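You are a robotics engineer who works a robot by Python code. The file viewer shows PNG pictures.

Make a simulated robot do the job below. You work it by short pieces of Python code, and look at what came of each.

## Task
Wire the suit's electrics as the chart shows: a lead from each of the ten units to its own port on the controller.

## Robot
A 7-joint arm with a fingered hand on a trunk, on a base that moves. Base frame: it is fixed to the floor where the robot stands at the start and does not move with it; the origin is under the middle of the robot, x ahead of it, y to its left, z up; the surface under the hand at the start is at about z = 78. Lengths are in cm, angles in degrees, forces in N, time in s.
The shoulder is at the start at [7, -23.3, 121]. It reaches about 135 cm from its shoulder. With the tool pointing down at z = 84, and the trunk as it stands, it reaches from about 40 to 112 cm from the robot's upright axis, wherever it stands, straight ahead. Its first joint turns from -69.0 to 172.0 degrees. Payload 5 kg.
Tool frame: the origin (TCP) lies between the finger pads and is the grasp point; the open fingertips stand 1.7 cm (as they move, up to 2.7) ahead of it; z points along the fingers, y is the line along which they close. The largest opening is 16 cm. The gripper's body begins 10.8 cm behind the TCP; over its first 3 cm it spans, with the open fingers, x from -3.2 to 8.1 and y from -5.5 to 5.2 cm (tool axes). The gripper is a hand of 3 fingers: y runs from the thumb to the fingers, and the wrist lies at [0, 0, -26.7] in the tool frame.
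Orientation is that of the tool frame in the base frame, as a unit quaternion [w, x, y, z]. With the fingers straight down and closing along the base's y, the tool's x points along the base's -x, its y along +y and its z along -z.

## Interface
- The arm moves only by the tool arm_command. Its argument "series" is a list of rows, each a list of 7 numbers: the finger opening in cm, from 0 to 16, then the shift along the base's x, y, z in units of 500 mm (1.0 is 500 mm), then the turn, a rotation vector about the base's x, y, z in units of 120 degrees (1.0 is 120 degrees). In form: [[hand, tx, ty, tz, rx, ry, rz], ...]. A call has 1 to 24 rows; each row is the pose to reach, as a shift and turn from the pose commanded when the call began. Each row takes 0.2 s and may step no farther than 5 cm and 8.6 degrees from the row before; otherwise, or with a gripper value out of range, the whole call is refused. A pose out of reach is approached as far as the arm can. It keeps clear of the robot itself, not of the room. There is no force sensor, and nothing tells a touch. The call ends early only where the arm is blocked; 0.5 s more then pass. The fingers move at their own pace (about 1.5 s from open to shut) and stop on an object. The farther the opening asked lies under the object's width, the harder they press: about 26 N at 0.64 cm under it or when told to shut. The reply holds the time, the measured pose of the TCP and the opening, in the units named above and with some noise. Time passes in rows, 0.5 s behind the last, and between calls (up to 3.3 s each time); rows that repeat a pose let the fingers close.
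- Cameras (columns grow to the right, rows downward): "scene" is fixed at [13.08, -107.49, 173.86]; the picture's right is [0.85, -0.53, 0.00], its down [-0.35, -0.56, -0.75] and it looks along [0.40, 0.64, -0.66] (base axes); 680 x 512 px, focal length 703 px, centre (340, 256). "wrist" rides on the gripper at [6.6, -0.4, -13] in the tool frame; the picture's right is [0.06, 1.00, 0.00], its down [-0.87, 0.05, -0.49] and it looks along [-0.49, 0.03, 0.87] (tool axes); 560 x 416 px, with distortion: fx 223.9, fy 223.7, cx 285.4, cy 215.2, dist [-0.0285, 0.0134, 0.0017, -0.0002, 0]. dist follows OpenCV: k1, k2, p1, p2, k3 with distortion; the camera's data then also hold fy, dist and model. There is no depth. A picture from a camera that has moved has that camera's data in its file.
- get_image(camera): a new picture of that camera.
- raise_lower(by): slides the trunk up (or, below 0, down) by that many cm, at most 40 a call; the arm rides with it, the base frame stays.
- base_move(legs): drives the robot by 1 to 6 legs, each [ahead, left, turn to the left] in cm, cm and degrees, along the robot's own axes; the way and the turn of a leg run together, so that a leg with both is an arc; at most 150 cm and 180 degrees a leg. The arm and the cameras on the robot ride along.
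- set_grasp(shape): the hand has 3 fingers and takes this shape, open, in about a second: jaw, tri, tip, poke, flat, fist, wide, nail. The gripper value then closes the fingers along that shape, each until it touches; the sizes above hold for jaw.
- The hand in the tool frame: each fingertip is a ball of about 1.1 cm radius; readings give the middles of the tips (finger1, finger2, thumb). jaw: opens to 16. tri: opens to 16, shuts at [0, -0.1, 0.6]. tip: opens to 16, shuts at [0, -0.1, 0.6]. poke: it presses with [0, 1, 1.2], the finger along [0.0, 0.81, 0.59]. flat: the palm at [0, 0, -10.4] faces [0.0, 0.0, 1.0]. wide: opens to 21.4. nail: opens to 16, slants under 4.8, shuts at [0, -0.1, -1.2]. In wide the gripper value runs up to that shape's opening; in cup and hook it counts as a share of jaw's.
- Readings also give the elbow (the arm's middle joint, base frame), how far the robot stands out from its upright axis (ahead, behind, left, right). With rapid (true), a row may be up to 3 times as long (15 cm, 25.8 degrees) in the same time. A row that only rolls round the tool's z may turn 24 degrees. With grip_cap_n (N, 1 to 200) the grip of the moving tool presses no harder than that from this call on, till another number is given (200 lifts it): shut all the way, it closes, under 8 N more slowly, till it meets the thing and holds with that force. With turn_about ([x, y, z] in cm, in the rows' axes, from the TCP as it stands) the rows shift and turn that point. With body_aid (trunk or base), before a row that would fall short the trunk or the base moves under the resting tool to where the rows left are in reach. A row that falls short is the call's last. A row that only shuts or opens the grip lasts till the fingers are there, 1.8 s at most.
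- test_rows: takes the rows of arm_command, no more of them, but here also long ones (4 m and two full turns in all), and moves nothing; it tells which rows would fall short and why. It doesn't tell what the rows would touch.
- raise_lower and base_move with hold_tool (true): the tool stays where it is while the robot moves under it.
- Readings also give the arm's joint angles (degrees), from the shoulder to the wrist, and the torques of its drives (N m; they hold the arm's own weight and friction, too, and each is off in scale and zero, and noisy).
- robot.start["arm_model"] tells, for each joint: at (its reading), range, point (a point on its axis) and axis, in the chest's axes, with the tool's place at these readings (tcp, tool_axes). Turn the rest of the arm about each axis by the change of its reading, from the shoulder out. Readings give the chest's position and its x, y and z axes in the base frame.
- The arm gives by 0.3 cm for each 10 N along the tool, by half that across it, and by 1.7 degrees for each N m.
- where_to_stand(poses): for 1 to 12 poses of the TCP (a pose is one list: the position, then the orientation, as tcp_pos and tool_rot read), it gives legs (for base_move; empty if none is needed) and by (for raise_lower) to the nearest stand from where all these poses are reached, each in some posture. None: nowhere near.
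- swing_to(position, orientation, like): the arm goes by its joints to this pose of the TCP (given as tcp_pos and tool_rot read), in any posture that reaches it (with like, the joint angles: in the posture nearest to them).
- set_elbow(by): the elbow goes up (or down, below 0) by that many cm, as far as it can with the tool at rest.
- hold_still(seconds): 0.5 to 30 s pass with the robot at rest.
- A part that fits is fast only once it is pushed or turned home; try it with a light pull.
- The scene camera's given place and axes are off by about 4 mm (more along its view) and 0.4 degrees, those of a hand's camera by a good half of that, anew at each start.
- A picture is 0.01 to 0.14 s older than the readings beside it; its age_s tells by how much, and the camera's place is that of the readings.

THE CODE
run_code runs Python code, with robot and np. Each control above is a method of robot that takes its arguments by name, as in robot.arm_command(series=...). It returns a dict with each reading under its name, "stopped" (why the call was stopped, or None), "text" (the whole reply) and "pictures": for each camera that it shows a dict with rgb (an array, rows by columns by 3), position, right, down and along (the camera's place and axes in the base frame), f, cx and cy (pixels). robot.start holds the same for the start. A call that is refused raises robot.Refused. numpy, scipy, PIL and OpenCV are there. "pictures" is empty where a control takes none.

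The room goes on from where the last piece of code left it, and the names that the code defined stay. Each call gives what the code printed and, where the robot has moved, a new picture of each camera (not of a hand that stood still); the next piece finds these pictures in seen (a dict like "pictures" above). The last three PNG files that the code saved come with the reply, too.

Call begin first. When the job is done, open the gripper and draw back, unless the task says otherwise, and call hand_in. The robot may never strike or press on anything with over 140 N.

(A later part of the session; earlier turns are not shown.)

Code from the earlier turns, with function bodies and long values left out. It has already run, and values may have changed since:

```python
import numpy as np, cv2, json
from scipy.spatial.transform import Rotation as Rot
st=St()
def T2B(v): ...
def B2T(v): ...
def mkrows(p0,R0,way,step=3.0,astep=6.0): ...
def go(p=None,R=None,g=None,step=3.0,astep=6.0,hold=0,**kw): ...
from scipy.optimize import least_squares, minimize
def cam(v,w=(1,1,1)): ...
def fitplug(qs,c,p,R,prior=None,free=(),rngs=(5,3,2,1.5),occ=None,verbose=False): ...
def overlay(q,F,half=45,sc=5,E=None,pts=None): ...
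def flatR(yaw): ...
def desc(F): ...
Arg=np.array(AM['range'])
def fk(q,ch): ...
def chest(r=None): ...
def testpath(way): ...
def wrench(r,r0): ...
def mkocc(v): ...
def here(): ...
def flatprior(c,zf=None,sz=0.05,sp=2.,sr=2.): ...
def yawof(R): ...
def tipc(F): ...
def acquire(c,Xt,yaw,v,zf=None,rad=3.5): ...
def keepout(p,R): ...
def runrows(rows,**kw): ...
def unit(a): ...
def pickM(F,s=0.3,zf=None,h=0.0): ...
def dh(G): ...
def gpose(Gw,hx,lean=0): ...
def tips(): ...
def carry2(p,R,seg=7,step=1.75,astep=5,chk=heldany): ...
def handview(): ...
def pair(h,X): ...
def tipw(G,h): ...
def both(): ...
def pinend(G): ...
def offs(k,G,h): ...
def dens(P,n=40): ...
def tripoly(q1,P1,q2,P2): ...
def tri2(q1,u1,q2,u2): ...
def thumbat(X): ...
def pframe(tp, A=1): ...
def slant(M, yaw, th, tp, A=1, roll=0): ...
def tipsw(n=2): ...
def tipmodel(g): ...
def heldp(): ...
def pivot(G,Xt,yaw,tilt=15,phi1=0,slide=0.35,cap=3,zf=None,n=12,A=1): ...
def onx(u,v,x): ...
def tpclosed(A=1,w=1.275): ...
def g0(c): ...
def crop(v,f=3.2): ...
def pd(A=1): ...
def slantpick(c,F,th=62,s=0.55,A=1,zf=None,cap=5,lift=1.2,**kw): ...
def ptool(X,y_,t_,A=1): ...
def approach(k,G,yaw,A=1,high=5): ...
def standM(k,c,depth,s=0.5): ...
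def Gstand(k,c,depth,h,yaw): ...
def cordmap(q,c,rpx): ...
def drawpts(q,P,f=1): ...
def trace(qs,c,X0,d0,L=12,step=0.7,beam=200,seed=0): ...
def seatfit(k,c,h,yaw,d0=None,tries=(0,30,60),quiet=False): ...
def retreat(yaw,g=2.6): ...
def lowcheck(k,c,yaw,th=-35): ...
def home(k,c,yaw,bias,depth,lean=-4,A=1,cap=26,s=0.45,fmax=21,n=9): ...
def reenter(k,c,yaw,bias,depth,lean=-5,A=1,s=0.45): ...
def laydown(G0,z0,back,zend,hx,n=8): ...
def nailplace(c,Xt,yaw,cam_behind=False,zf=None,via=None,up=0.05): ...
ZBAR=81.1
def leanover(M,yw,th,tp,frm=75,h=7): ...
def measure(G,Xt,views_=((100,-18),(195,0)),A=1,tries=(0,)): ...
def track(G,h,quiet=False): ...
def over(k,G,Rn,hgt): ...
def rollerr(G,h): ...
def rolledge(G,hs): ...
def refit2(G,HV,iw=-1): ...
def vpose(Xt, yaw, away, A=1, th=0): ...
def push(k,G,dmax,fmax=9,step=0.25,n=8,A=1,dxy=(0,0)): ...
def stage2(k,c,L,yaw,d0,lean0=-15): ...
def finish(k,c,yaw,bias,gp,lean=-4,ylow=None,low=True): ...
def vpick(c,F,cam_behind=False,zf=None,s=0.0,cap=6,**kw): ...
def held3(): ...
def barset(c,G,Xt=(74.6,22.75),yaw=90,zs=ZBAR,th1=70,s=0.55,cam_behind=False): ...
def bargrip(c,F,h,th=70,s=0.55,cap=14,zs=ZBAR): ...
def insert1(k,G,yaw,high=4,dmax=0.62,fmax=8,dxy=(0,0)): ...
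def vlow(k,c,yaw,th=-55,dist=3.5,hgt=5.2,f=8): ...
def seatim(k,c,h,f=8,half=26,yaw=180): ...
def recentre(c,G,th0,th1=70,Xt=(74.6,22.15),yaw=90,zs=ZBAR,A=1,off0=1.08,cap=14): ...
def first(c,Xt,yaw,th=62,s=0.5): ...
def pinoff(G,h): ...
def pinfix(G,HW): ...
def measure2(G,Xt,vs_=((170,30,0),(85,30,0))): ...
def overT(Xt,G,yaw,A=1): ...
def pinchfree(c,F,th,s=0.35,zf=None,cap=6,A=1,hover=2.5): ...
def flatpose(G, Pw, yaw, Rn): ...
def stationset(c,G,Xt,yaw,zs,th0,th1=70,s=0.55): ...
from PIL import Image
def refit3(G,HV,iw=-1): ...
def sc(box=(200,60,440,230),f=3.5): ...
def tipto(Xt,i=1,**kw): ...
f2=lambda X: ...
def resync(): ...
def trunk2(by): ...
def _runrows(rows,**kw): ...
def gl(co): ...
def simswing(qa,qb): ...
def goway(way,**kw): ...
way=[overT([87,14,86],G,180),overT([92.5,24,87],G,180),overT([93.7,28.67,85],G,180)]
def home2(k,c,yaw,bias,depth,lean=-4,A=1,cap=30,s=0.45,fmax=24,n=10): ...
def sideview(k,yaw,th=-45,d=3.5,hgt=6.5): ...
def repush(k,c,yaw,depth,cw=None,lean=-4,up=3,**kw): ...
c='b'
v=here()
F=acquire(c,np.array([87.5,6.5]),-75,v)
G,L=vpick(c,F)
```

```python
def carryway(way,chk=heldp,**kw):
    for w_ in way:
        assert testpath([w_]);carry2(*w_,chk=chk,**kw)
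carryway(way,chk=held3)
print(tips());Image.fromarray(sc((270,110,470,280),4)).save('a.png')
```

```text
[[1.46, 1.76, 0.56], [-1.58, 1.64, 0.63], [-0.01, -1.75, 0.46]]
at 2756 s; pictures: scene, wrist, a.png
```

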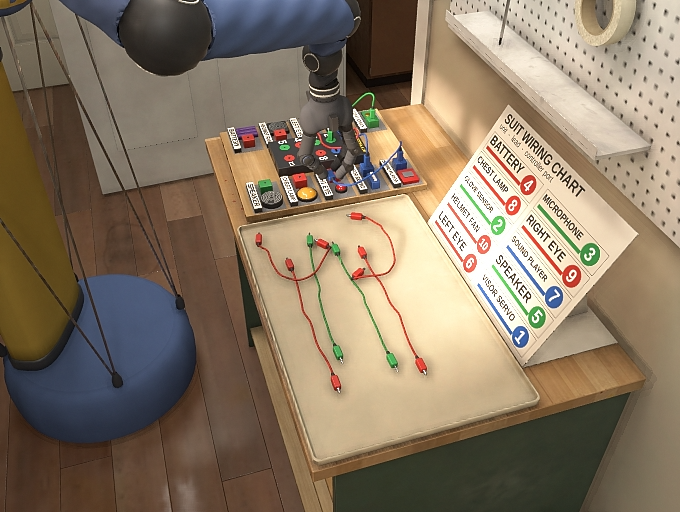

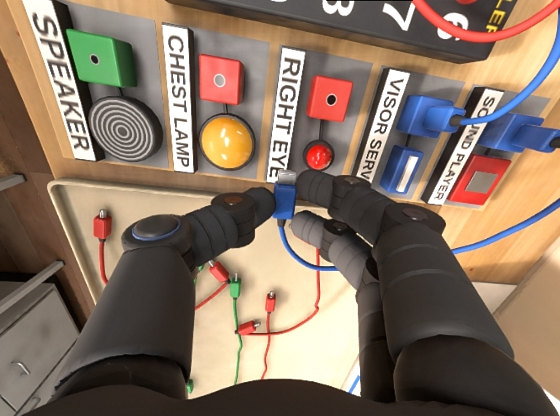

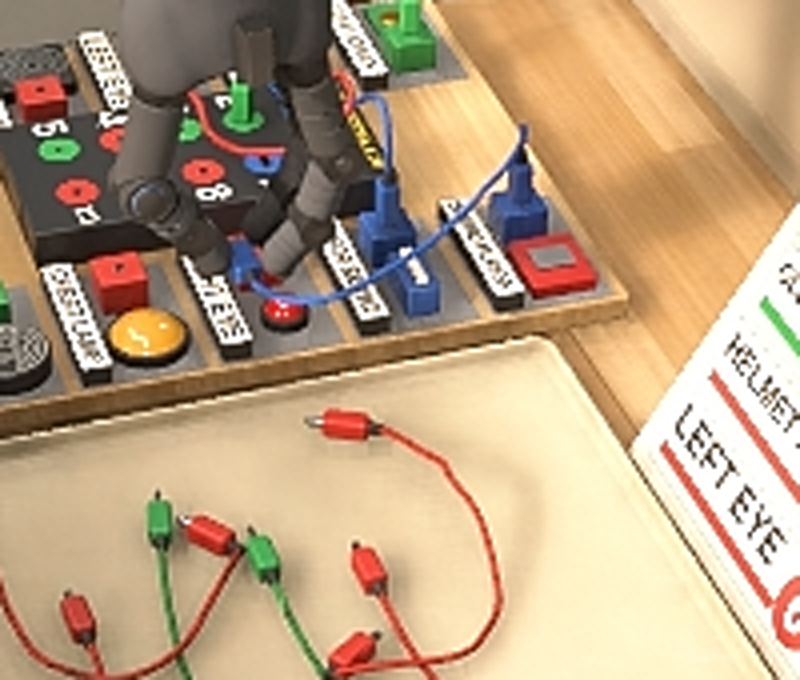

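```python
F,h,L,im=barset(c,G,Xt=(74.7,22.45));Image.fromarray(np.hstack([crop(v) for v in L[1:]]+[im])).save('a.png')
```

```text
c [-0.05  0.02  1.2 ] ax [1.   0.05 0.02] phi 89 x [ 0.05 -1.    0.02] tip [1.9  0.12 1.24] n [80] mad 0.02
F [-0.1  0.2  4.9]
c [74.309 22.697 81.696] yaw 123.9 pitch -2.7 roll -0.5 n [96] mad 0.12
at 2768 s; pictures: scene, wrist, a.png
```

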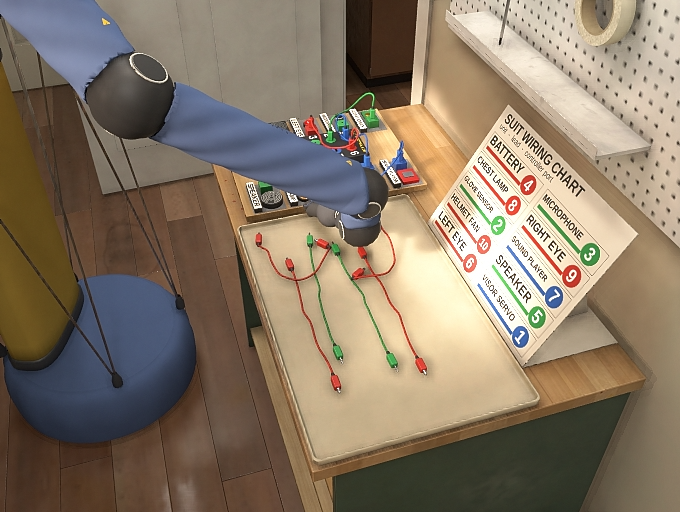

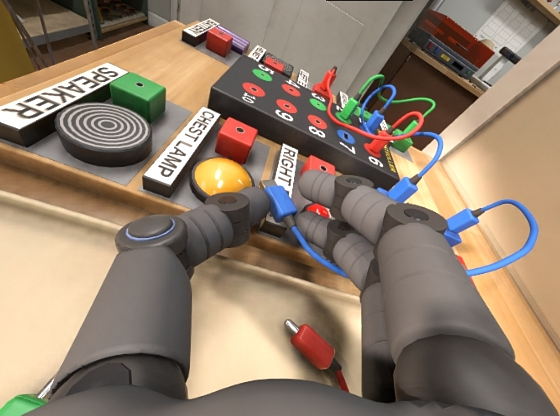

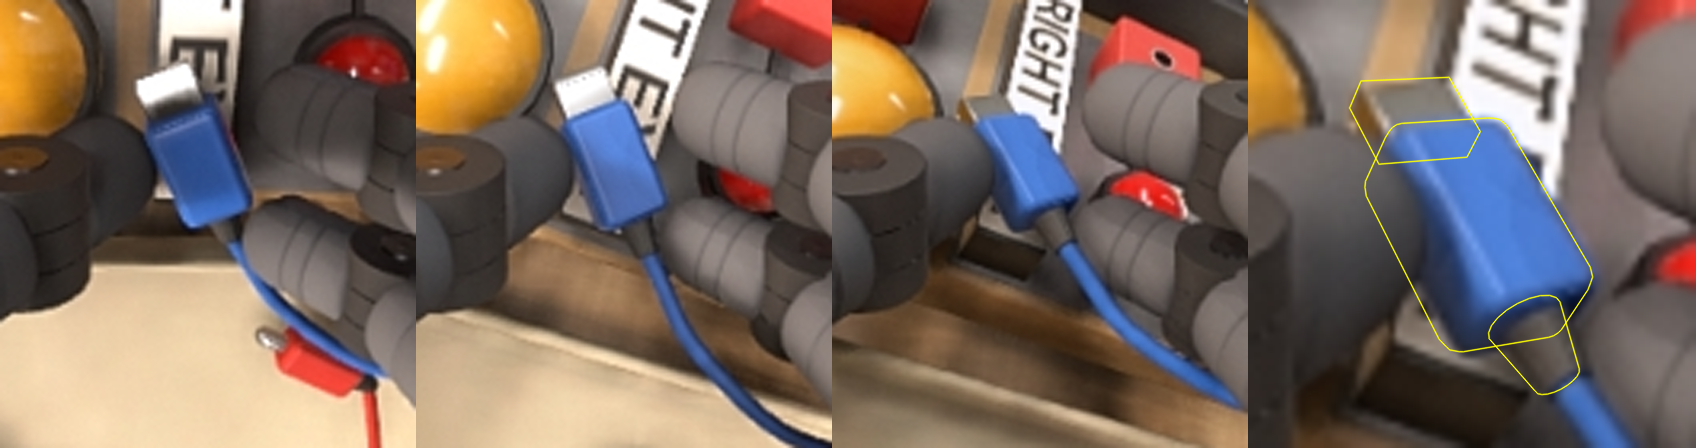

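```python
def follow(c,F,h,yw,zs,zM,th=70,s=0.55,y0=None,g=None,n=6):
    b=h['pt']-st.p;tp_=np.array(tips()) if g is None else tipmodel(g);Mt,C=pframe(np.array(tips()));M0=h['pt']+h['Rt']@Mt
    u=B2T(h['Rt']@C[:,1]);y0=np.degrees(np.arctan2(u[1],u[0]))+90;y0=yw+((y0-yw+180)%360-180)
    M=F['p']-flatR(yawof(F['R']))[:,2]*s;M[2]=zM;rows=[]
    for k_ in np.linspace(0,1,n+1)[1:]:
        p,R=slant(M0+(M-M0)*k_,y0+(yw-y0)*k_,th,tp_);rows.append((p-b,R,st.g if g is None else g))
    assert testpath([r_[:2] for r_ in rows]);r0=st.last;runrows(mkrows(st.p,st.R,rows,0.5,6)+[rows[-1]])
    h=handview();q=dict(h['q']);q.pop('f32',None)
    F=fitplug([q],c,F['p'],F['R'],prior=flatprior(c,zs,sz=0.03,sp=3,sr=3),rngs=(6,4,3,2,1.5),occ=[mkocc(h['v'])]);print('y0 %.0f'%y0,desc(F),'F',wrench(st.last,r0).round(1))
    print(B2T(h['pt']+np.array(tips())@h['Rt'].T).round(2));return F,h,overlay(q,F,45,6)
F,h,im=follow(c,F,h,114,ZBAR,ZBAR+0.68,s=0.6,g=g0(c)+0.2);Image.fromarray(im).save('a.png')
```

```text
y0 90 c [73.858 22.936 81.702] yaw 139.0 pitch -2.4 roll -1.2 n [100] mad 0.11 F [-11.3   1.1   1.5]
[[74.91 23.65 84.3 ]
 [76.35 23.06 81.74]
 [72.62 21.4  81.8 ]]
at 2771 s; pictures: scene, wrist, a.png
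```

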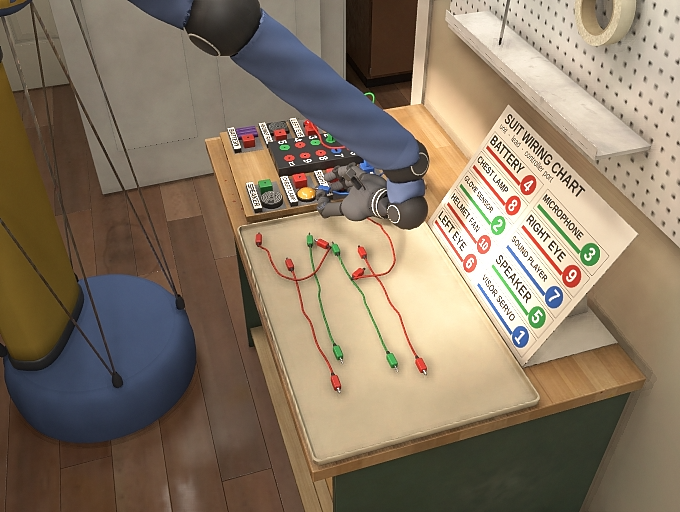

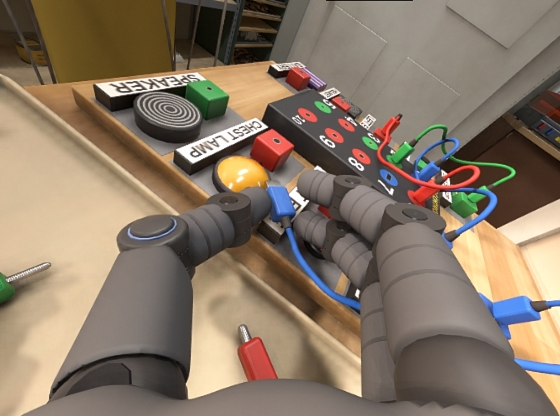

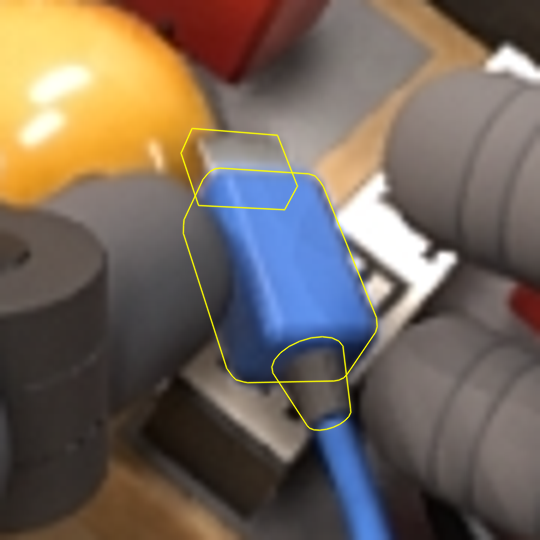

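```python
tp_=np.array(tips());Mt,C=pframe(tp_);M0=h['pt']+h['Rt']@Mt;b=T2B([0.05,0,0.1])+0*(h['pt']-st.p);print(B2T(h['pt']-st.p))
Mc=st.p+st.R@Mt+b
M1=F['p']-flatR(139)[:,2]*0.42+T2B([0.1,0.1,0]);M1[2]=ZBAR+1.1
rows=[]
for k_ in np.linspace(0,1,8)[1:]:
    g_=st.g+(g0(c)+0.05-st.g)*k_;M=Mc+(M1-Mc)*k_;M[2]=Mc[2]+(M1[2]-Mc[2])*min(1,2.5*k_)
    p,R=slant(M,114+25*k_,70-4*k_,tipmodel(g_));rows.append((p-b,R,g_))
p,R=slant(M1-[0,0,0.05],139,66,tpclosed(1,1.62));rows+=[(p-b,R,0)]*4
assert testpath([r_[:2] for r_ in rows[:7:2]])
runrows(rows,grip_cap_n=6)
h=handview();q=dict(h['q']);q.pop('f32',None)
F=fitplug([q],c,F['p'],F['R'],prior=flatprior(c,ZBAR,sz=0.06,sp=4,sr=5),rngs=(6,4,3,2,1.5),occ=[mkocc(h['v'])]);print(desc(F),tips(),pd())
print(B2T(h['pt']+np.array(tips())@h['Rt'].T).round(2));Image.fromarray(overlay(q,F,45,6)).save('a.png')
```

```text
[-0.081  0.006  0.157]
c [73.96  23.228 81.702] yaw 141.9 pitch -2.7 roll -0.2 n [34] mad 0.11 [[1.46, 0.69, 0.39], [-1.55, 1.66, 0.67], [-0.01, -1.38, 0.45]] 3.414908490721238
[[73.34 23.08 84.35]
 [75.38 24.16 82.18]
 [73.09 21.63 82.28]]
at 2775 s; pictures: scene, wrist, a.png
```

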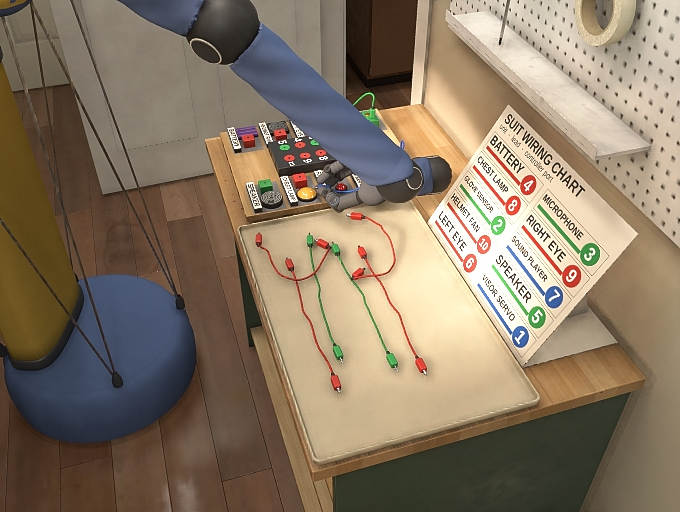

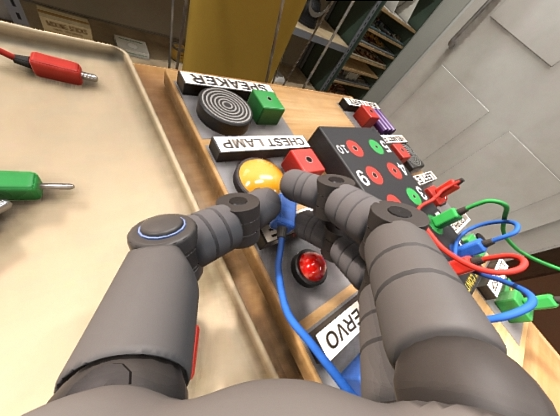

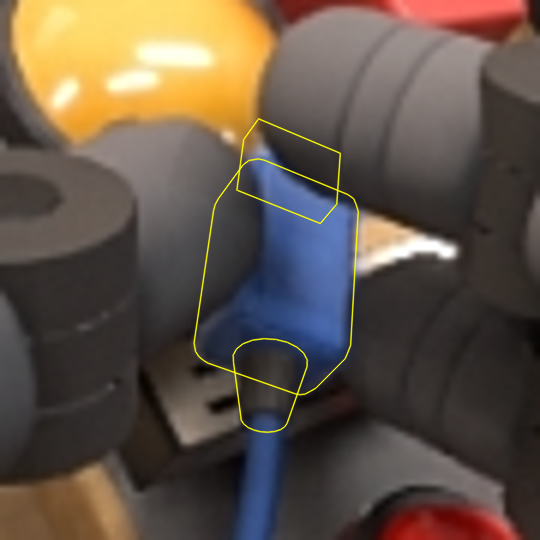

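```python
G=dict(F);G['p']=h['Rt'].T@(F['p']-h['pt']);G['R']=h['Rt'].T@F['R'];print(dh(G))
go(st.p+[0,0,1.5],step=0.5);print(pd());assert pd()>3.2
carryway([slant(T2B([74.6,22.3,84.5]),115,66,np.array(tips()))])
G,im=recentre(c,G,66,Xt=(74.6,22.1));Image.fromarray(im).save('a.png')
```

```text
c [-1.07  0.04  1.17] ax [0.38 0.05 0.92] phi 22 x [ 0.39 -0.91 -0.12] tip [-0.33  0.13  2.98] n [34] mad 0.11
3.414908490721238
STOP None err 0.7165897761978978 19.228947862688273
time: 2778.9
tcp_pos: [77.42, 0.93, 85.49]
tool_rot: [-0.29, 0.419, 0.723, 0.467]
grip_width: 0.49
shape: tri
fingertips: [[1.46, 0.69, 0.39], [-1.44, 1.66, 0.54], [-0.02, -1.4, 0.51]]
joint angles: [62.4, 17.5, -148.6, 32.5, 83.6, 78.2, 173.5]
joint torques: [46.81, 8.17, 5.78, -7.46, 2.16, 0.21, 0.06]
elbow: [48.48, -9.52, 127.33]
out of reach, approached as far as the arm can: row 2 (row 2: joint 3, 5, 7 at its end (1 is at the shoulder); short by 0.3 cm and 5.0 degrees)
joints allow a turn about the tool's z of: [0.0, -340.0]
trunk travel left (down, up): [-94.2, -0.2]
robot x, y, heading: [26.62, 52.27, -35.1]
stands out: [92.6, 28.0, 28.0, 47.8]
chest position: [27.02, 51.57, 155.23]
chest axes: [[0.8186, -0.5743, -0.0051], [0.5743, 0.8186, 0.0036], [0.0021, -0.0059, 1.0]]
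Traceback (most recent call last):
  File "code243", line 5, in recentre
    p,R=P(off0+3.2,th0);carry2(p,R,chk=heldp);go(*P(off0+0.9,th0),step=1,hold=1);h=handview()
                        ~~~~~~^^^^^^^^^^^^^^^
  File "code127", line 7, in carry2
    runrows(rows[i:i+seg])
    ~~~~~~~^^^^^^^^^^^^^^^
  File "code55", line 17, in runrows
    return _runrows(rows,**kw)
  File "code298", line 9, in _runrows
    print('STOP',r['stopped'],'err',e,ea); print(r['text']); st.lost=(st.p.copy(),st.R.copy()); sync(r); raise RuntimeError('stopped')
                                                                                                         ^^^^^^^^^^^^^^^^^^^^^^^^^^^^^
RuntimeError: stopped
at 2779 s; pictures: scene, wrist
```

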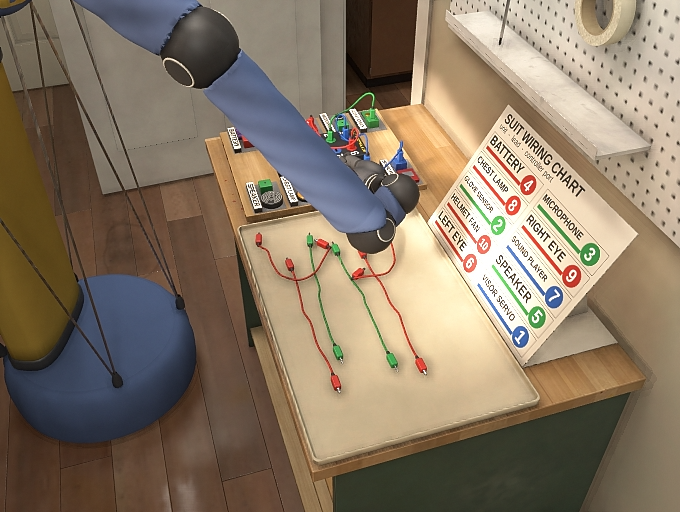

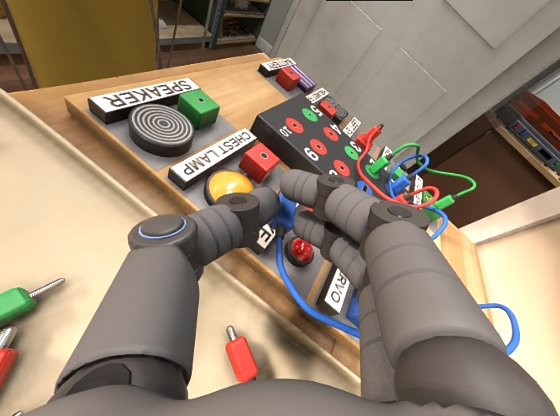

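```python
resync()
for y_,t_ in ((115,40),(130,40),(140,50),(140,20),(160,20)):
    print(y_,t_,testpath([ptool([76,20,87],y_,t_)]))
```

```text
resync [0.03 0.02 0.01]
would fall short: row 1 (row 1: joint 3, 5, 7 at its end (1 is at the shoulder); short by 3.1 cm and 27.0 degrees; another posture of the arm reaches the last pose; with body_aid the robot looks for a place from which the rows are in reach)
fingertips at the last pose, as now bent (base frame): [[77.9, 0.6, 88.6], [80.4, -0.7, 87.2], [77.0, -1.2, 87.0]]
115 40 False
would fall short: row 1 (row 1: joint 3, 5, 7 at its end (1 is at the shoulder); short by 3.1 cm and 32.0 degrees; another posture of the arm reaches the last pose; with body_aid the robot looks for a place from which the rows are in reach)
fingertips at the last pose, as now bent (base frame): [[77.5, 0.4, 88.6], [80.3, -0.2, 87.2], [77.1, -1.6, 87.0]]
130 40 False
would fall short: row 1 (row 1: joint 3, 5 at its end (1 is at the shoulder); short by 1.4 cm and 14.0 degrees; another posture of the arm reaches the last pose; with body_aid the robot looks for a place from which the rows are in reach)
fingertips at the last pose, as now bent (base frame): [[77.5, -0.1, 88.9], [80.1, 0.0, 87.2], [77.3, -1.8, 87.0]]
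140 50 False
would fall short: row 1 (row 1: joint 3, 5, 7 at its end (1 is at the shoulder); short by 2.9 cm and 54.0 degrees; another posture of the arm reaches the last pose; with body_aid the robot looks for a place from which the rows are in reach)
fingertips at the last pose, as now bent (base frame): [[77.1, 0.5, 87.9], [80.1, 0.1, 87.2], [77.3, -1.9, 87.0]]
140 20 False
would fall short: row 1 (row 1: joint 3, 5, 7 at its end (1 is at the shoulder); short by 3.0 cm and 63.0 degrees; another posture of the arm reaches the last pose; with body_aid the robot looks for a place from which the rows are in reach)
fingertips at the last pose, as now bent (base frame): [[76.6, -0.1, 87.9], [79.6, 0.6, 87.2], [77.7, -2.3, 87.0]]
160 20 False
at 2780 s; pictures: scene, wrist
```

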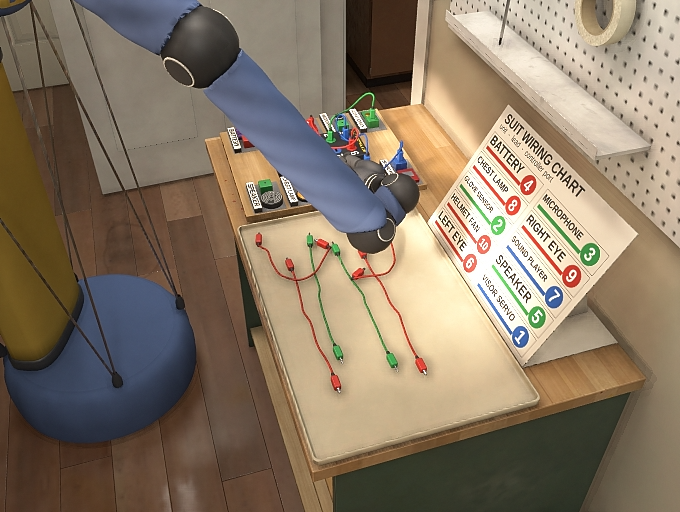

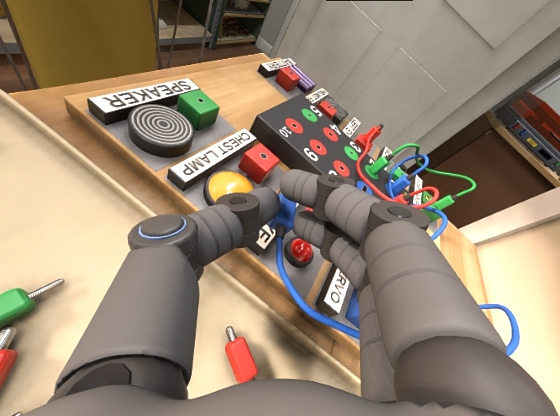

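```python
print(Arg)
def selfmotion(q,sgn,n=40,step=4):
    ch=chest();p0,R0,_,_=fk(q,ch);q=np.array(q,float);out=[];dprev=None
    for i in range(n):
        p1,R1,P,A=fk(q,ch);J=np.vstack([np.cross(A,p1-P).T/30,A.T]);nv=np.linalg.svd(J)[2][-1]
        nv*=np.sign(nv[2]*sgn) if dprev is None else np.sign(nv@dprev);dprev=nv
        e=np.r_[(p0-p1)/30,Rot.from_matrix(R0@R1.T).as_rotvec()];q=q+nv*step+np.degrees(np.linalg.pinv(J)@e)
        out.append((q.copy(),B2T(P[3]),B2T(P[4])))
    return out
qa=np.array(st.last['joint angles']);print(qa)
for o in selfmotion(qa,1,60)[::5]: print(o[0].round(0),o[1].round(0),o[2].round(0))
```

```text
[[ -66.  170.]
 [ -23.  147.]
 [-147.  147.]
 [   2.  144.]
 [ -84.   84.]
 [-115.  115.]
 [-172.  172.]]
[  62.4   17.5 -148.6   32.5   83.5   78.2  173.5]
[  61.   17. -147.   31.   85.   80.  176.] [ 49.   3. 127.] [74. -7. 94.]
[  57.   17. -134.   27.   89.   91.  183.] [ 48.   5. 124.] [74. -6. 92.]
[  54.   18. -120.   25.   90.  104.  187.] [ 47.   6. 122.] [74. -4. 91.]
[  51.   17. -106.   26.   90.  117.  191.] [ 46.   7. 120.] [75. -2. 90.]
[ 48.  17. -91.  26.  89. 130. 194.] [ 45.   7. 119.] [75.  0. 90.]
[ 45.  16. -77.  28.  88. 144. 198.] [ 44.   9. 117.] [76.  2. 90.]
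[ 42.  15. -63.  30.  86. 157. 201.] [ 43.  10. 116.] [77.  4. 90.]
[ 40.  13. -49.  33.  83. 169. 206.] [ 43.  11. 114.] [78.  5. 91.]
[ 37.  10. -35.  36.  79. 181. 211.] [ 42.  13. 113.] [79.  7. 93.]
[ 35.   7. -22.  40.  73. 193. 217.] [ 41.  16. 112.] [80.  7. 94.]
[ 33.   4. -10.  44.  66. 203. 224.] [ 41.  18. 110.] [80.  8. 96.]
[ 31.   0.   2.  48.  56. 211. 233.] [ 41.  22. 109.] [80.  8. 97.]
at 2780 s; pictures: none, as the robot has not moved
```

```python
def jplan(qa,qb,Xa,Xb,n=16):
    ch=chest();out=[];q=qa.copy()
    for s_ in np.linspace(0,1,n+1):
        qq=qa+(qb-qa)*s_;X=Xa+(Xb-Xa)*min(1,3*s_)
        def f_(x):
            qq[[0,1,3]]=x;return fk(qq,ch)[0]-X
        x=least_squares(f_,qq[[0,1,3]].copy()).x;f_(x);p1,R1,P,A=fk(qq,ch);out.append((p1,R1,qq.copy(),P))
    return out
p0_=fk(qa,chest())[0];print(B2T(p0_-st.p))
qb=np.array([60,35.5,-97,63,-50,50,76.]);pl=jplan(qa,qb,p0_,p0_+T2B([1,-3,3]))
for p1,R1,qq,P in pl: print(qq.round(0),'z',B2T(R1[:,2]).round(2),'wrist',B2T(P[5]).round(0),B2T(P[4]).round(0),keepout(p1,R1))
```

```text
[-0.09   0.197  0.474]
[  62.   18. -149.   32.   84.   78.  174.] z [-0.27  0.88 -0.4 ] wrist [82. -1. 97.] [74. -7. 94.] None
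[  63.   21. -145.   38.   75.   76.  167.] z [-0.2   0.92 -0.34] wrist [80. -3. 96.] [72. -8. 94.] None
[  64.   24. -142.   44.   67.   75.  161.] z [-0.13  0.95 -0.29] wrist [78. -5. 95.] [70. -8. 95.] None
[  65.   27. -139.   49.   58.   73.  155.] z [-0.07  0.96 -0.25] wrist [77. -6. 94.] [68. -9. 95.] None
[  65.   30. -136.   54.   50.   71.  149.] z [-0.01  0.97 -0.23] wrist [75. -6. 94.] [66. -9. 96.] None
[  65.   33. -132.   58.   42.   69.  143.] z [ 0.05  0.97 -0.22] wrist [74. -7. 95.] [65. -9. 97.] None
[  65.   36. -129.   61.   33.   68.  137.] z [ 0.09  0.97 -0.22] wrist [73. -7. 95.] [64. -9. 98.] None
[  65.   37. -126.   64.   25.   66.  131.] z [ 0.12  0.97 -0.22] wrist [72. -7. 95.] [ 64.  -9. 100.] None
[  65.   39. -123.   66.   17.   64.  125.] z [ 0.14  0.96 -0.24] wrist [72. -7. 95.] [ 64.  -9. 101.] None
[  65.   40. -120.   68.    8.   62.  119.] z [ 0.15  0.95 -0.26] wrist [71. -7. 96.] [ 64.  -8. 102.] None
[  65.   41. -116.   70.    0.   61.  113.] z [ 0.15  0.94 -0.29] wrist [71. -6. 97.] [ 65.  -8. 104.] None
[  64.   42. -113.   70.   -8.   59.  106.] z [ 0.14  0.94 -0.33] wrist [72. -6. 98.] [ 66.  -8. 105.] None
[  64.   42. -110.   71.  -17.   57.  100.] z [ 0.12  0.92 -0.36] wrist [72. -6. 99.] [ 67.  -8. 107.] None
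[  64.   42. -107.   71.  -25.   55.   94.] z [ 0.1   0.91 -0.4 ] wrist [ 73.  -5. 100.] [ 69.  -7. 108.] None
[  63.   41. -103.   70.  -33.   54.   88.] z [ 0.07  0.9  -0.43] wrist [ 73.  -5. 100.] [ 70.  -7. 109.] None
[  63.   40. -100.   69.  -42.   52.   82.] z [ 0.03  0.89 -0.46] wrist [ 74.  -5. 101.] [ 72.  -7. 110.] None
[ 62.  39. -97.  67. -50.  50.  76.] z [-0.01  0.87 -0.49] wrist [ 75.  -4. 102.] [ 74.  -6. 111.] None
at 2780 s; pictures: none, as the robot has not moved
```

```python
dp_=st.p-pl[0][0];dR_=st.R@pl[0][1].T;way=[(p1+dp_,dR_@R1) for p1,R1,qq,P in pl[1:]]
ok=testpath(way);print(ok)
if ok:
    runrows(mkrows(st.p,st.R,[(p_,R_,st.g) for p_,R_ in way],2,6));print(st.last['joint angles'],st.last['trunk travel left (down, up)'],pd())
```

```text
True
[81.6, 31.2, -148.3, 71.7, 22.9, 54.9, 126.6] [-94.2, -0.2] 3.3735589516117837
at 2785 s; pictures: scene, wrist
```

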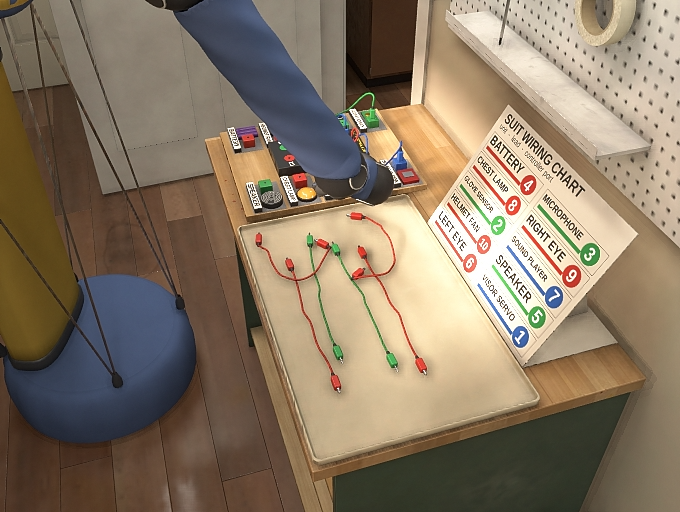

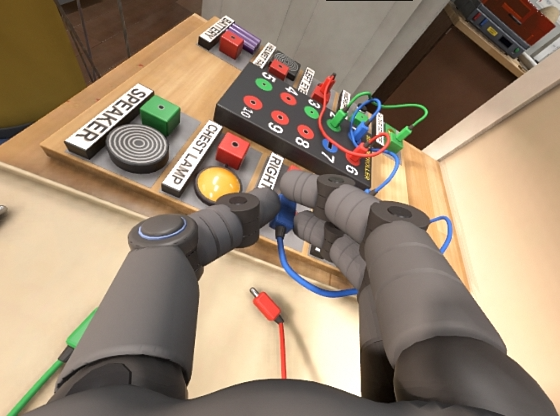

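```python
r=robot.set_elbow(by=-13);st.last=r;print(r['joint angles'],B2T(r['elbow']),pd());resync();st.g=0
assert testpath([slant(T2B([74.6,22.1,85.4]),90,66,np.array(tips())),slant(T2B([74.6,22.1,81.6]),90,70,np.array(tips()))])
G,im=recentre(c,G,66,Xt=(74.6,22.1));Image.fromarray(im).save('a.png');print(st.last['joint angles'])
```

```text
[58.3, 38.5, -88.3, 65.7, -58.0, 46.0, 71.0] [ 36.806  -9.703 131.28 ] 3.3735589516117837
resync [-0.08  0.1   0.13]
F [ 1.  -1.3  2.2] tips h [2.86 0.6  0.67] 3.21
c [74.574 22.589 81.703] yaw 91.5 pitch 1.2 roll -0.1 n [15] mad 0.19
c [-0.59  0.19  0.95] ax [0.34 0.12 0.93] phi 20 x [ 0.41 -0.91 -0.03] tip [0.08 0.42 2.77] n [15] mad 0.19
[[1.53, 0.33, 0.37], [-1.53, 1.71, 0.73], [0.01, -1.03, 0.29]] 3.17
[54.2, 34.5, -89.0, 58.3, -56.7, 55.6, 65.5]
at 2798 s; pictures: scene, wrist, a.png
```

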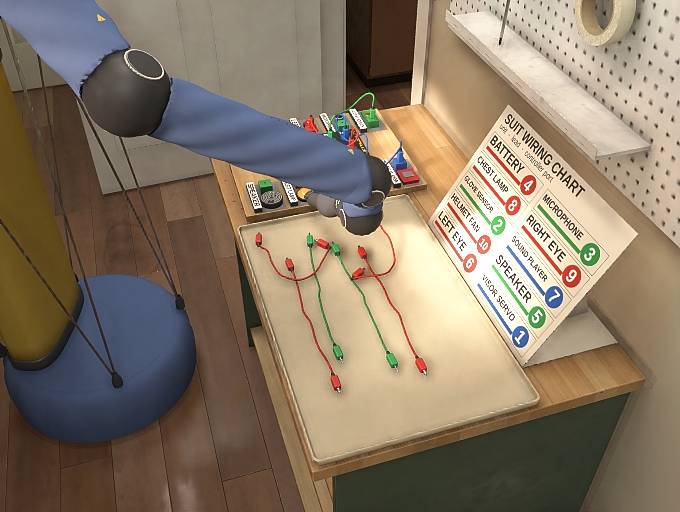

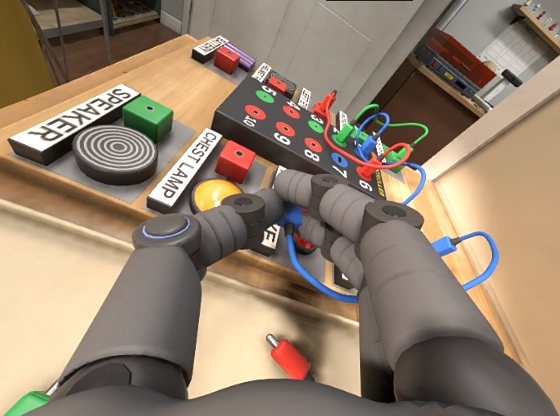

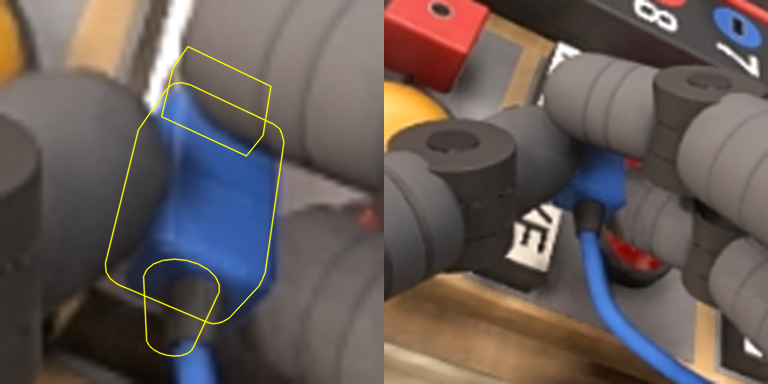

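```python
def measure3(G,Xt,vs_=((85,30),(158,28),(178,28)),pre=None):
    HW=[]
    for y_,aw in vs_:
        carryway([vpose(Xt,y_,aw)]);HW.append(handview());print(tips())
    G1=refit3(G,HW);G1=pinfix(refit3(G1,HW),HW)
    im=np.hstack([overlay(h_['s'],G1,16,12) for h_ in HW]+[overlay(HW[-1]['w'],G1,32,6)])
    return G1,HW,im
carryway([ptool([80,14,87],90,30)])
G,HW,im=measure3(G,[85,10,84.8]);Image.fromarray(im).save('a.png')
```

```text
[[1.53, 0.33, 0.37], [-1.5, 1.81, 0.67], [0.01, -1.03, 0.29]]
[[1.53, 0.33, 0.37], [-1.5, 1.81, 0.67], [0.01, -1.03, 0.29]]
[[1.53, 0.33, 0.37], [-1.5, 1.81, 0.67], [0.01, -1.03, 0.29]]
c [-0.66  0.4   1.01] ax [ 0.37 -0.02  0.93] phi 22 x [ 0.44 -0.88 -0.19] tip [0.06 0.37 2.83] n [72, 25, 28, 20] mad 0.09
c [-0.66  0.4   1.01] ax [ 0.37 -0.02  0.93] phi 22 x [ 0.44 -0.88 -0.19] tip [0.07 0.37 2.83] n [72, 26, 28, 19] mad 0.09
pin offsets [(np.float64(-0.0), 114), (np.float64(-0.02), 126), (np.float64(-0.04), 143)]
pinfix c [-0.65  0.42  1.01] ax [ 0.38 -0.02  0.93] phi 22 x [ 0.44 -0.88 -0.19] tip [0.09 0.39 2.82] n [72, 26, 28, 19] mad 0.09
at 2812 s; pictures: scene, wrist, a.png
```

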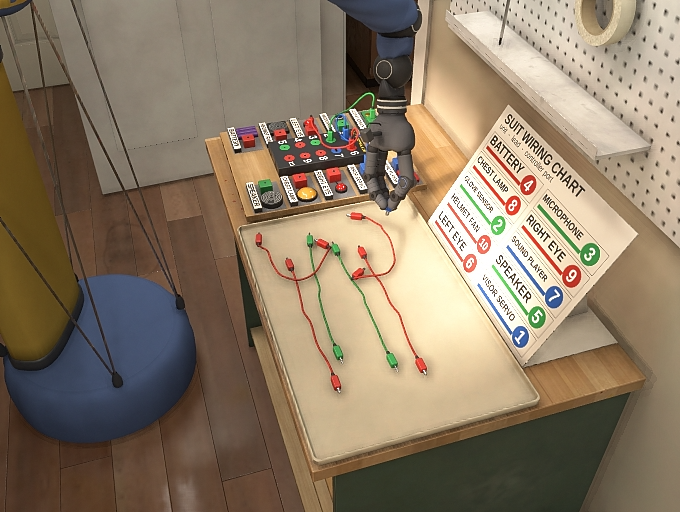

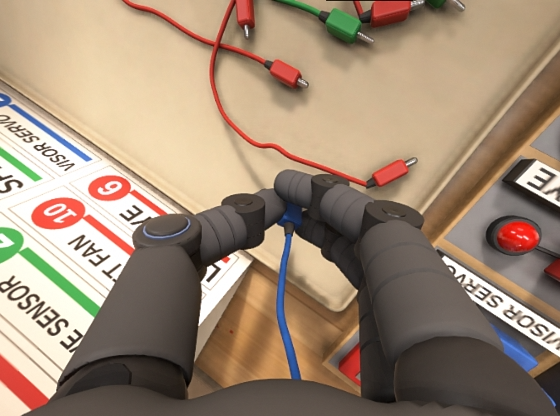

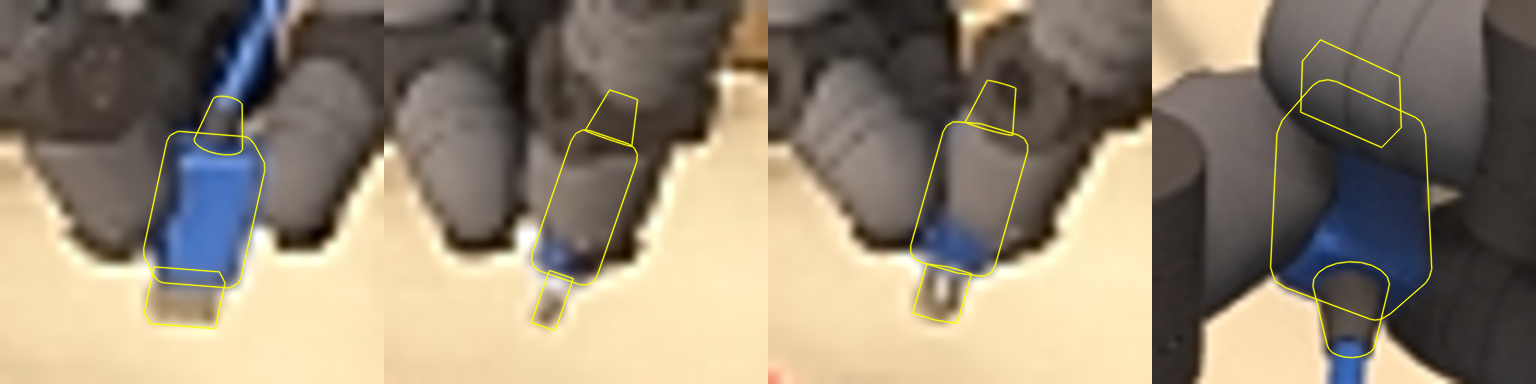

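```python
Rv=ptool([0,0,0],90,0)[1];pe=pinend(G)
pv=lambda X:(T2B(X)-Rv@pe,Rv)
carryway([vpose([85,11,85],130,15),pv([86,16.5,81.5])]);go(*pv([86,17.3,79.3]),step=0.6,hold=1);h=handview();r0=st.last;print(B2T(h['pt']+h['Rt']@pe).round(2))
ims=[overlay(h['w'],G,32,6)]
for i in range(3):
    go(st.p+T2B([0,0.4,0]),step=0.2,hold=1);h=handview();print(B2T(h['pt']+h['Rt']@pe).round(2),wrench(st.last,r0).round(1),tips());ims.append(overlay(h['w'],G,32,6))
Image.fromarray(np.hstack(ims)).save('a.png')
```

```text
[86.06 17.27 79.22]
[86.04 17.71 79.22] [ 0.7  0.3 -0.8] [[1.53, 0.33, 0.37], [-1.5, 1.81, 0.67], [-0.02, -0.91, 0.3]]
[85.99 18.08 79.25] [ 0.2 -0.6  0.2] [[1.53, 0.33, 0.37], [-1.5, 1.81, 0.67], [-0.02, -0.91, 0.3]]
[86.05 18.45 79.28] [ 0.7 -2.1  0.8] [[1.53, 0.33, 0.37], [-1.5, 1.81, 0.67], [0.02, -0.96, 0.29]]
at 2823 s; pictures: scene, wrist, a.png
```

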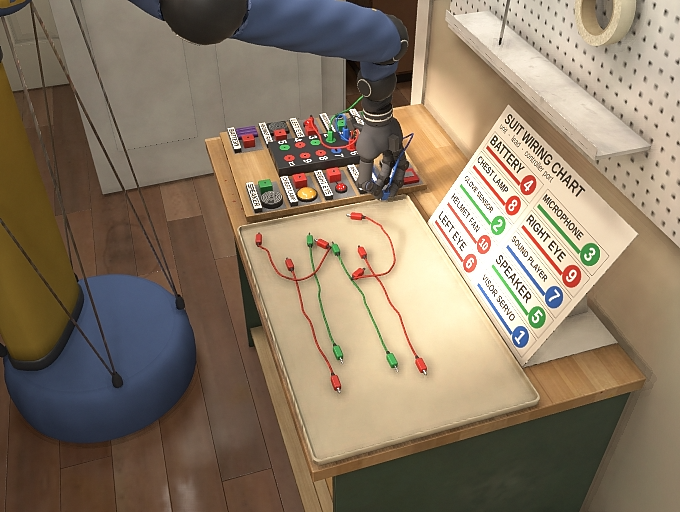

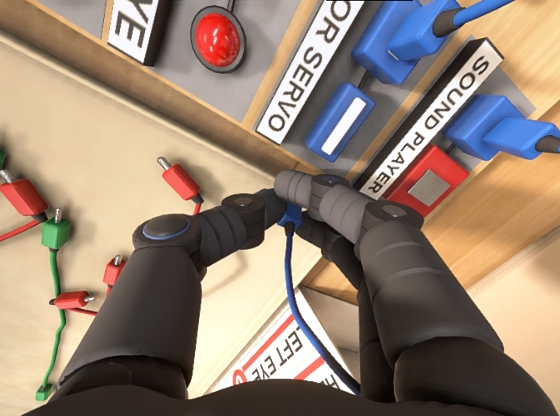

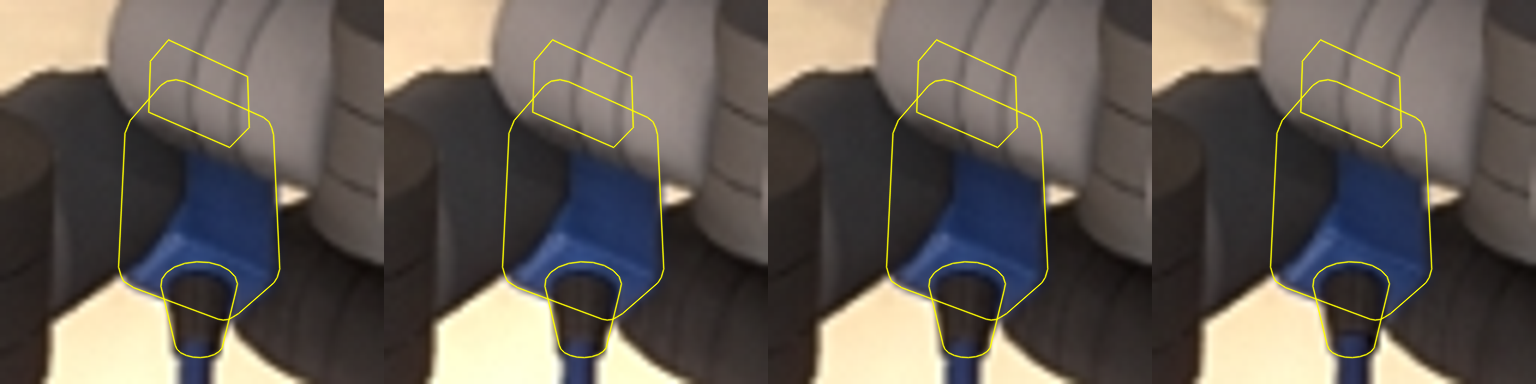

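```python
ims=[]
for i in range(2):
    go(st.p+T2B([0,0.3,0]),step=0.15,hold=1);h=handview();print(B2T(h['pt']+h['Rt']@pe).round(2),wrench(st.last,r0).round(1),tips());ims.append(overlay(h['w'],G,32,6))
go(st.p+T2B([0,-0.8,0.3]),step=0.3,hold=1);h=handview();ims.append(overlay(h['w'],G,32,6));print(tips())
Image.fromarray(np.hstack(ims)).save('a.png')
```

```text
[86.   18.77 79.26] [ 0.4 -1.1 -0.3] [[1.53, 0.33, 0.37], [-1.5, 1.81, 0.67], [0.02, -0.96, 0.29]]
[86.01 19.07 79.23] [-0.2 -2.6  1.5] [[1.53, 0.33, 0.37], [-1.5, 1.81, 0.67], [0.02, -0.96, 0.29]]
[[1.53, 0.33, 0.37], [-1.5, 1.81, 0.67], [0.04, -0.87, 0.22]]
at 2827 s; pictures: scene, wrist, a.png
```

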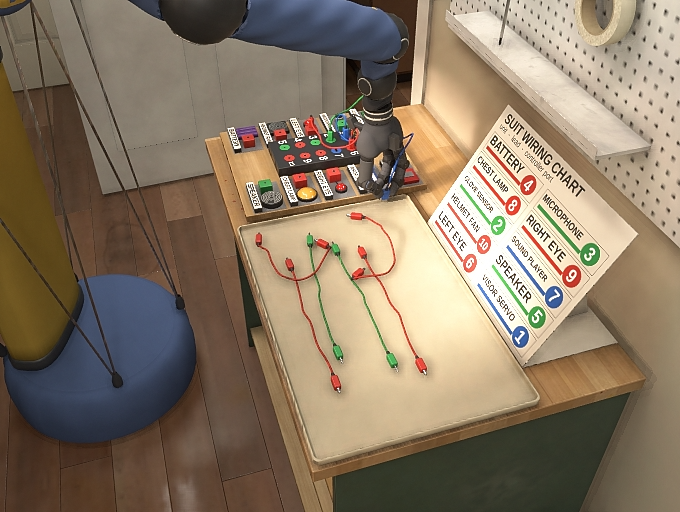

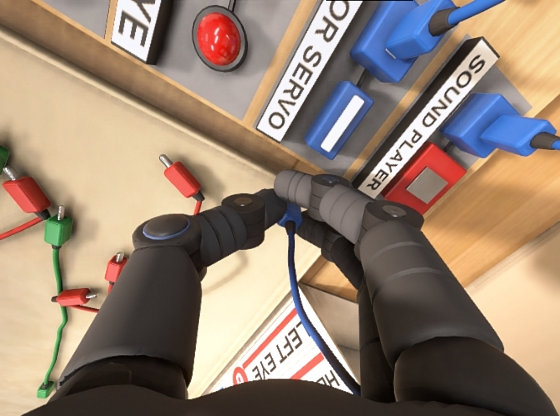

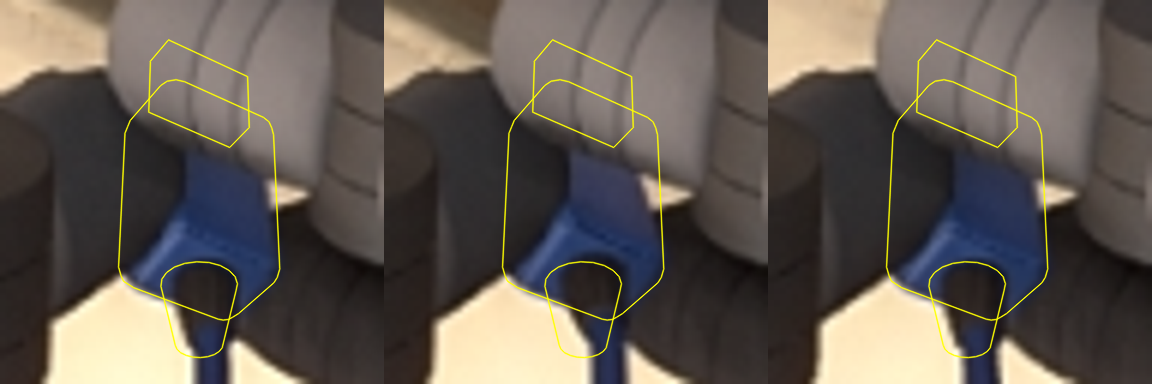

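```python
def pivG(G,deg):
    Mt,C=pframe(np.array(tips()));Rr=Rot.from_rotvec(C[:,1]*np.radians(deg)).as_matrix();G=dict(G)
    if (Rr@G['R'][:,2]-G['R'][:,2])@C[:,0]*deg<0: Rr=Rr.T
    G['p']=Mt+Rr@(G['p']-Mt);G['R']=Rr@G['R'];return G
go(st.p+T2B([0,-1,3]),step=1);G=pivG(G,-9);print(dh(G))
G,HW,im=measure3(G,[85,10,84.8]);Image.fromarray(im).save('a.png')
```

```text
c [-0.72  0.38  1.01] ax [ 0.25 -0.1   0.96] phi 14 x [ 0.45 -0.87 -0.2 ] tip [-0.24  0.19  2.89] n [72, 26, 28, 19] mad 0.09
[[1.53, 0.33, 0.37], [-1.5, 1.81, 0.67], [0.04, -0.87, 0.22]]
[[1.53, 0.33, 0.37], [-1.5, 1.81, 0.67], [0.04, -0.87, 0.22]]
[[1.53, 0.33, 0.37], [-1.5, 1.81, 0.67], [0.04, -0.87, 0.22]]
c [-0.89  0.41  1.07] ax [ 0.11 -0.05  0.99] phi 6 x [ 0.51 -0.86 -0.1 ] tip [-0.68  0.32  3.01] n [72, 23, 33, 15] mad 0.22
c [-0.89  0.41  1.06] ax [ 0.11 -0.05  0.99] phi 6 x [ 0.5  -0.86 -0.1 ] tip [-0.67  0.32  3.  ] n [72, 22, 33, 16] mad 0.19
pin offsets [(np.float64(-0.17), 100), (np.float64(-0.23), 140), (np.float64(-0.1), 170)]
pinfix c [-0.73  0.39  1.04] ax [ 0.15 -0.05  0.99] phi 9 x [ 0.5  -0.86 -0.12] tip [-0.44  0.28  2.97] n [72, 22, 33, 16] mad 0.19
at 2837 s; pictures: scene, wrist, a.png
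```

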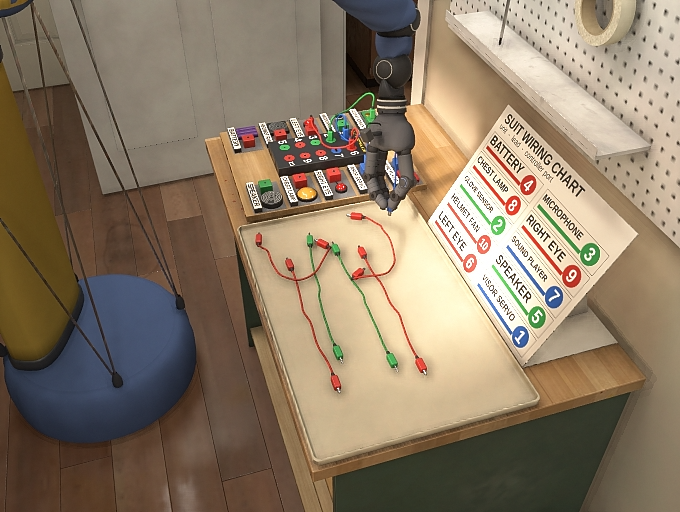

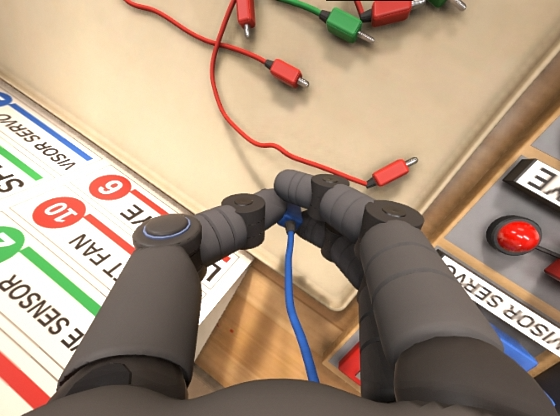

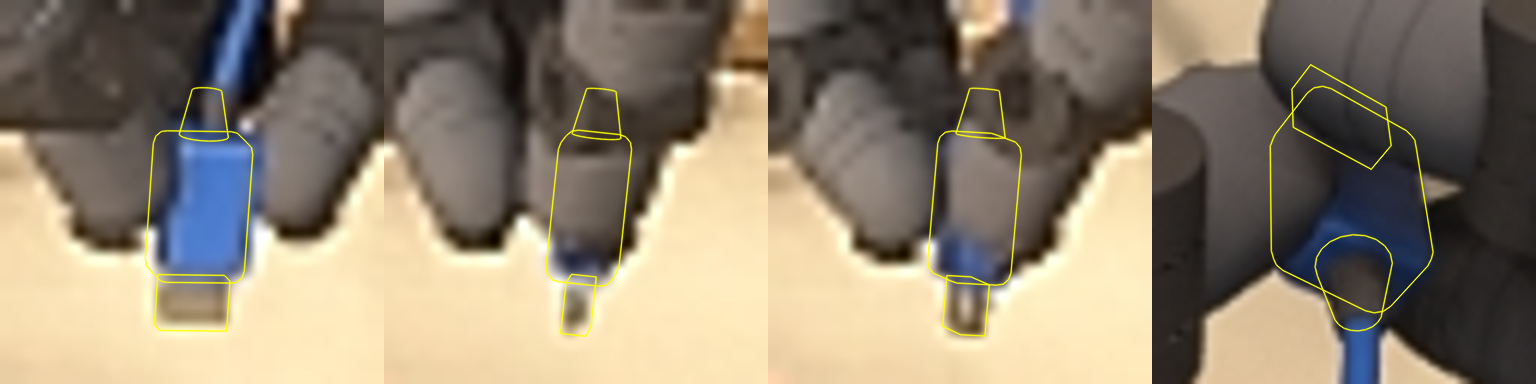

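```python
Gprev={'c':'b','p':np.array([-0.65,0.42,1.01]),'n':0,'mad':0};a_=unit(np.array([0.38,-0.02,0.93]));x_=np.array([0.44,-0.88,-0.19]);x_=unit(x_-a_*(x_@a_));Gprev['R']=np.c_[x_,np.cross(a_,x_),a_]
for d_ in (-7,-9,-11,-13,-15):
    G_=pivG(Gprev,d_);print(d_,[round(float(pinoff(G_,h_)[1]),2) for h_ in HW],tipc(G_).round(2))
G_=pinfix(pivG(Gprev,-12),HW)
Image.fromarray(np.hstack([overlay(h_['s'],G_,16,12) for h_ in HW]+[overlay(HW[-1]['w'],G_,32,6)])).save('a.png')
```

```text
-7 [0.23, 0.17, 0.18] [-0.17  0.22  2.88]
-9 [0.21, 0.09, 0.1] [-0.24  0.18  2.89]
-11 [0.19, 0.01, 0.02] [-0.32  0.13  2.9 ]
-13 [0.17, -0.07, -0.06] [-0.39  0.09  2.91]
-15 [0.15, -0.16, -0.14] [-0.47  0.05  2.91]
pin offsets [(np.float64(0.18), 106), (np.float64(-0.03), 142), (np.float64(-0.02), 167)]
pinfix c [-0.81  0.47  1.03] ax [ 0.19 -0.1   0.98] phi 11 x [ 0.45 -0.87 -0.18] tip [-0.43  0.27  2.94] n 0 mad 0.00
at 2837 s; pictures: a.png
```

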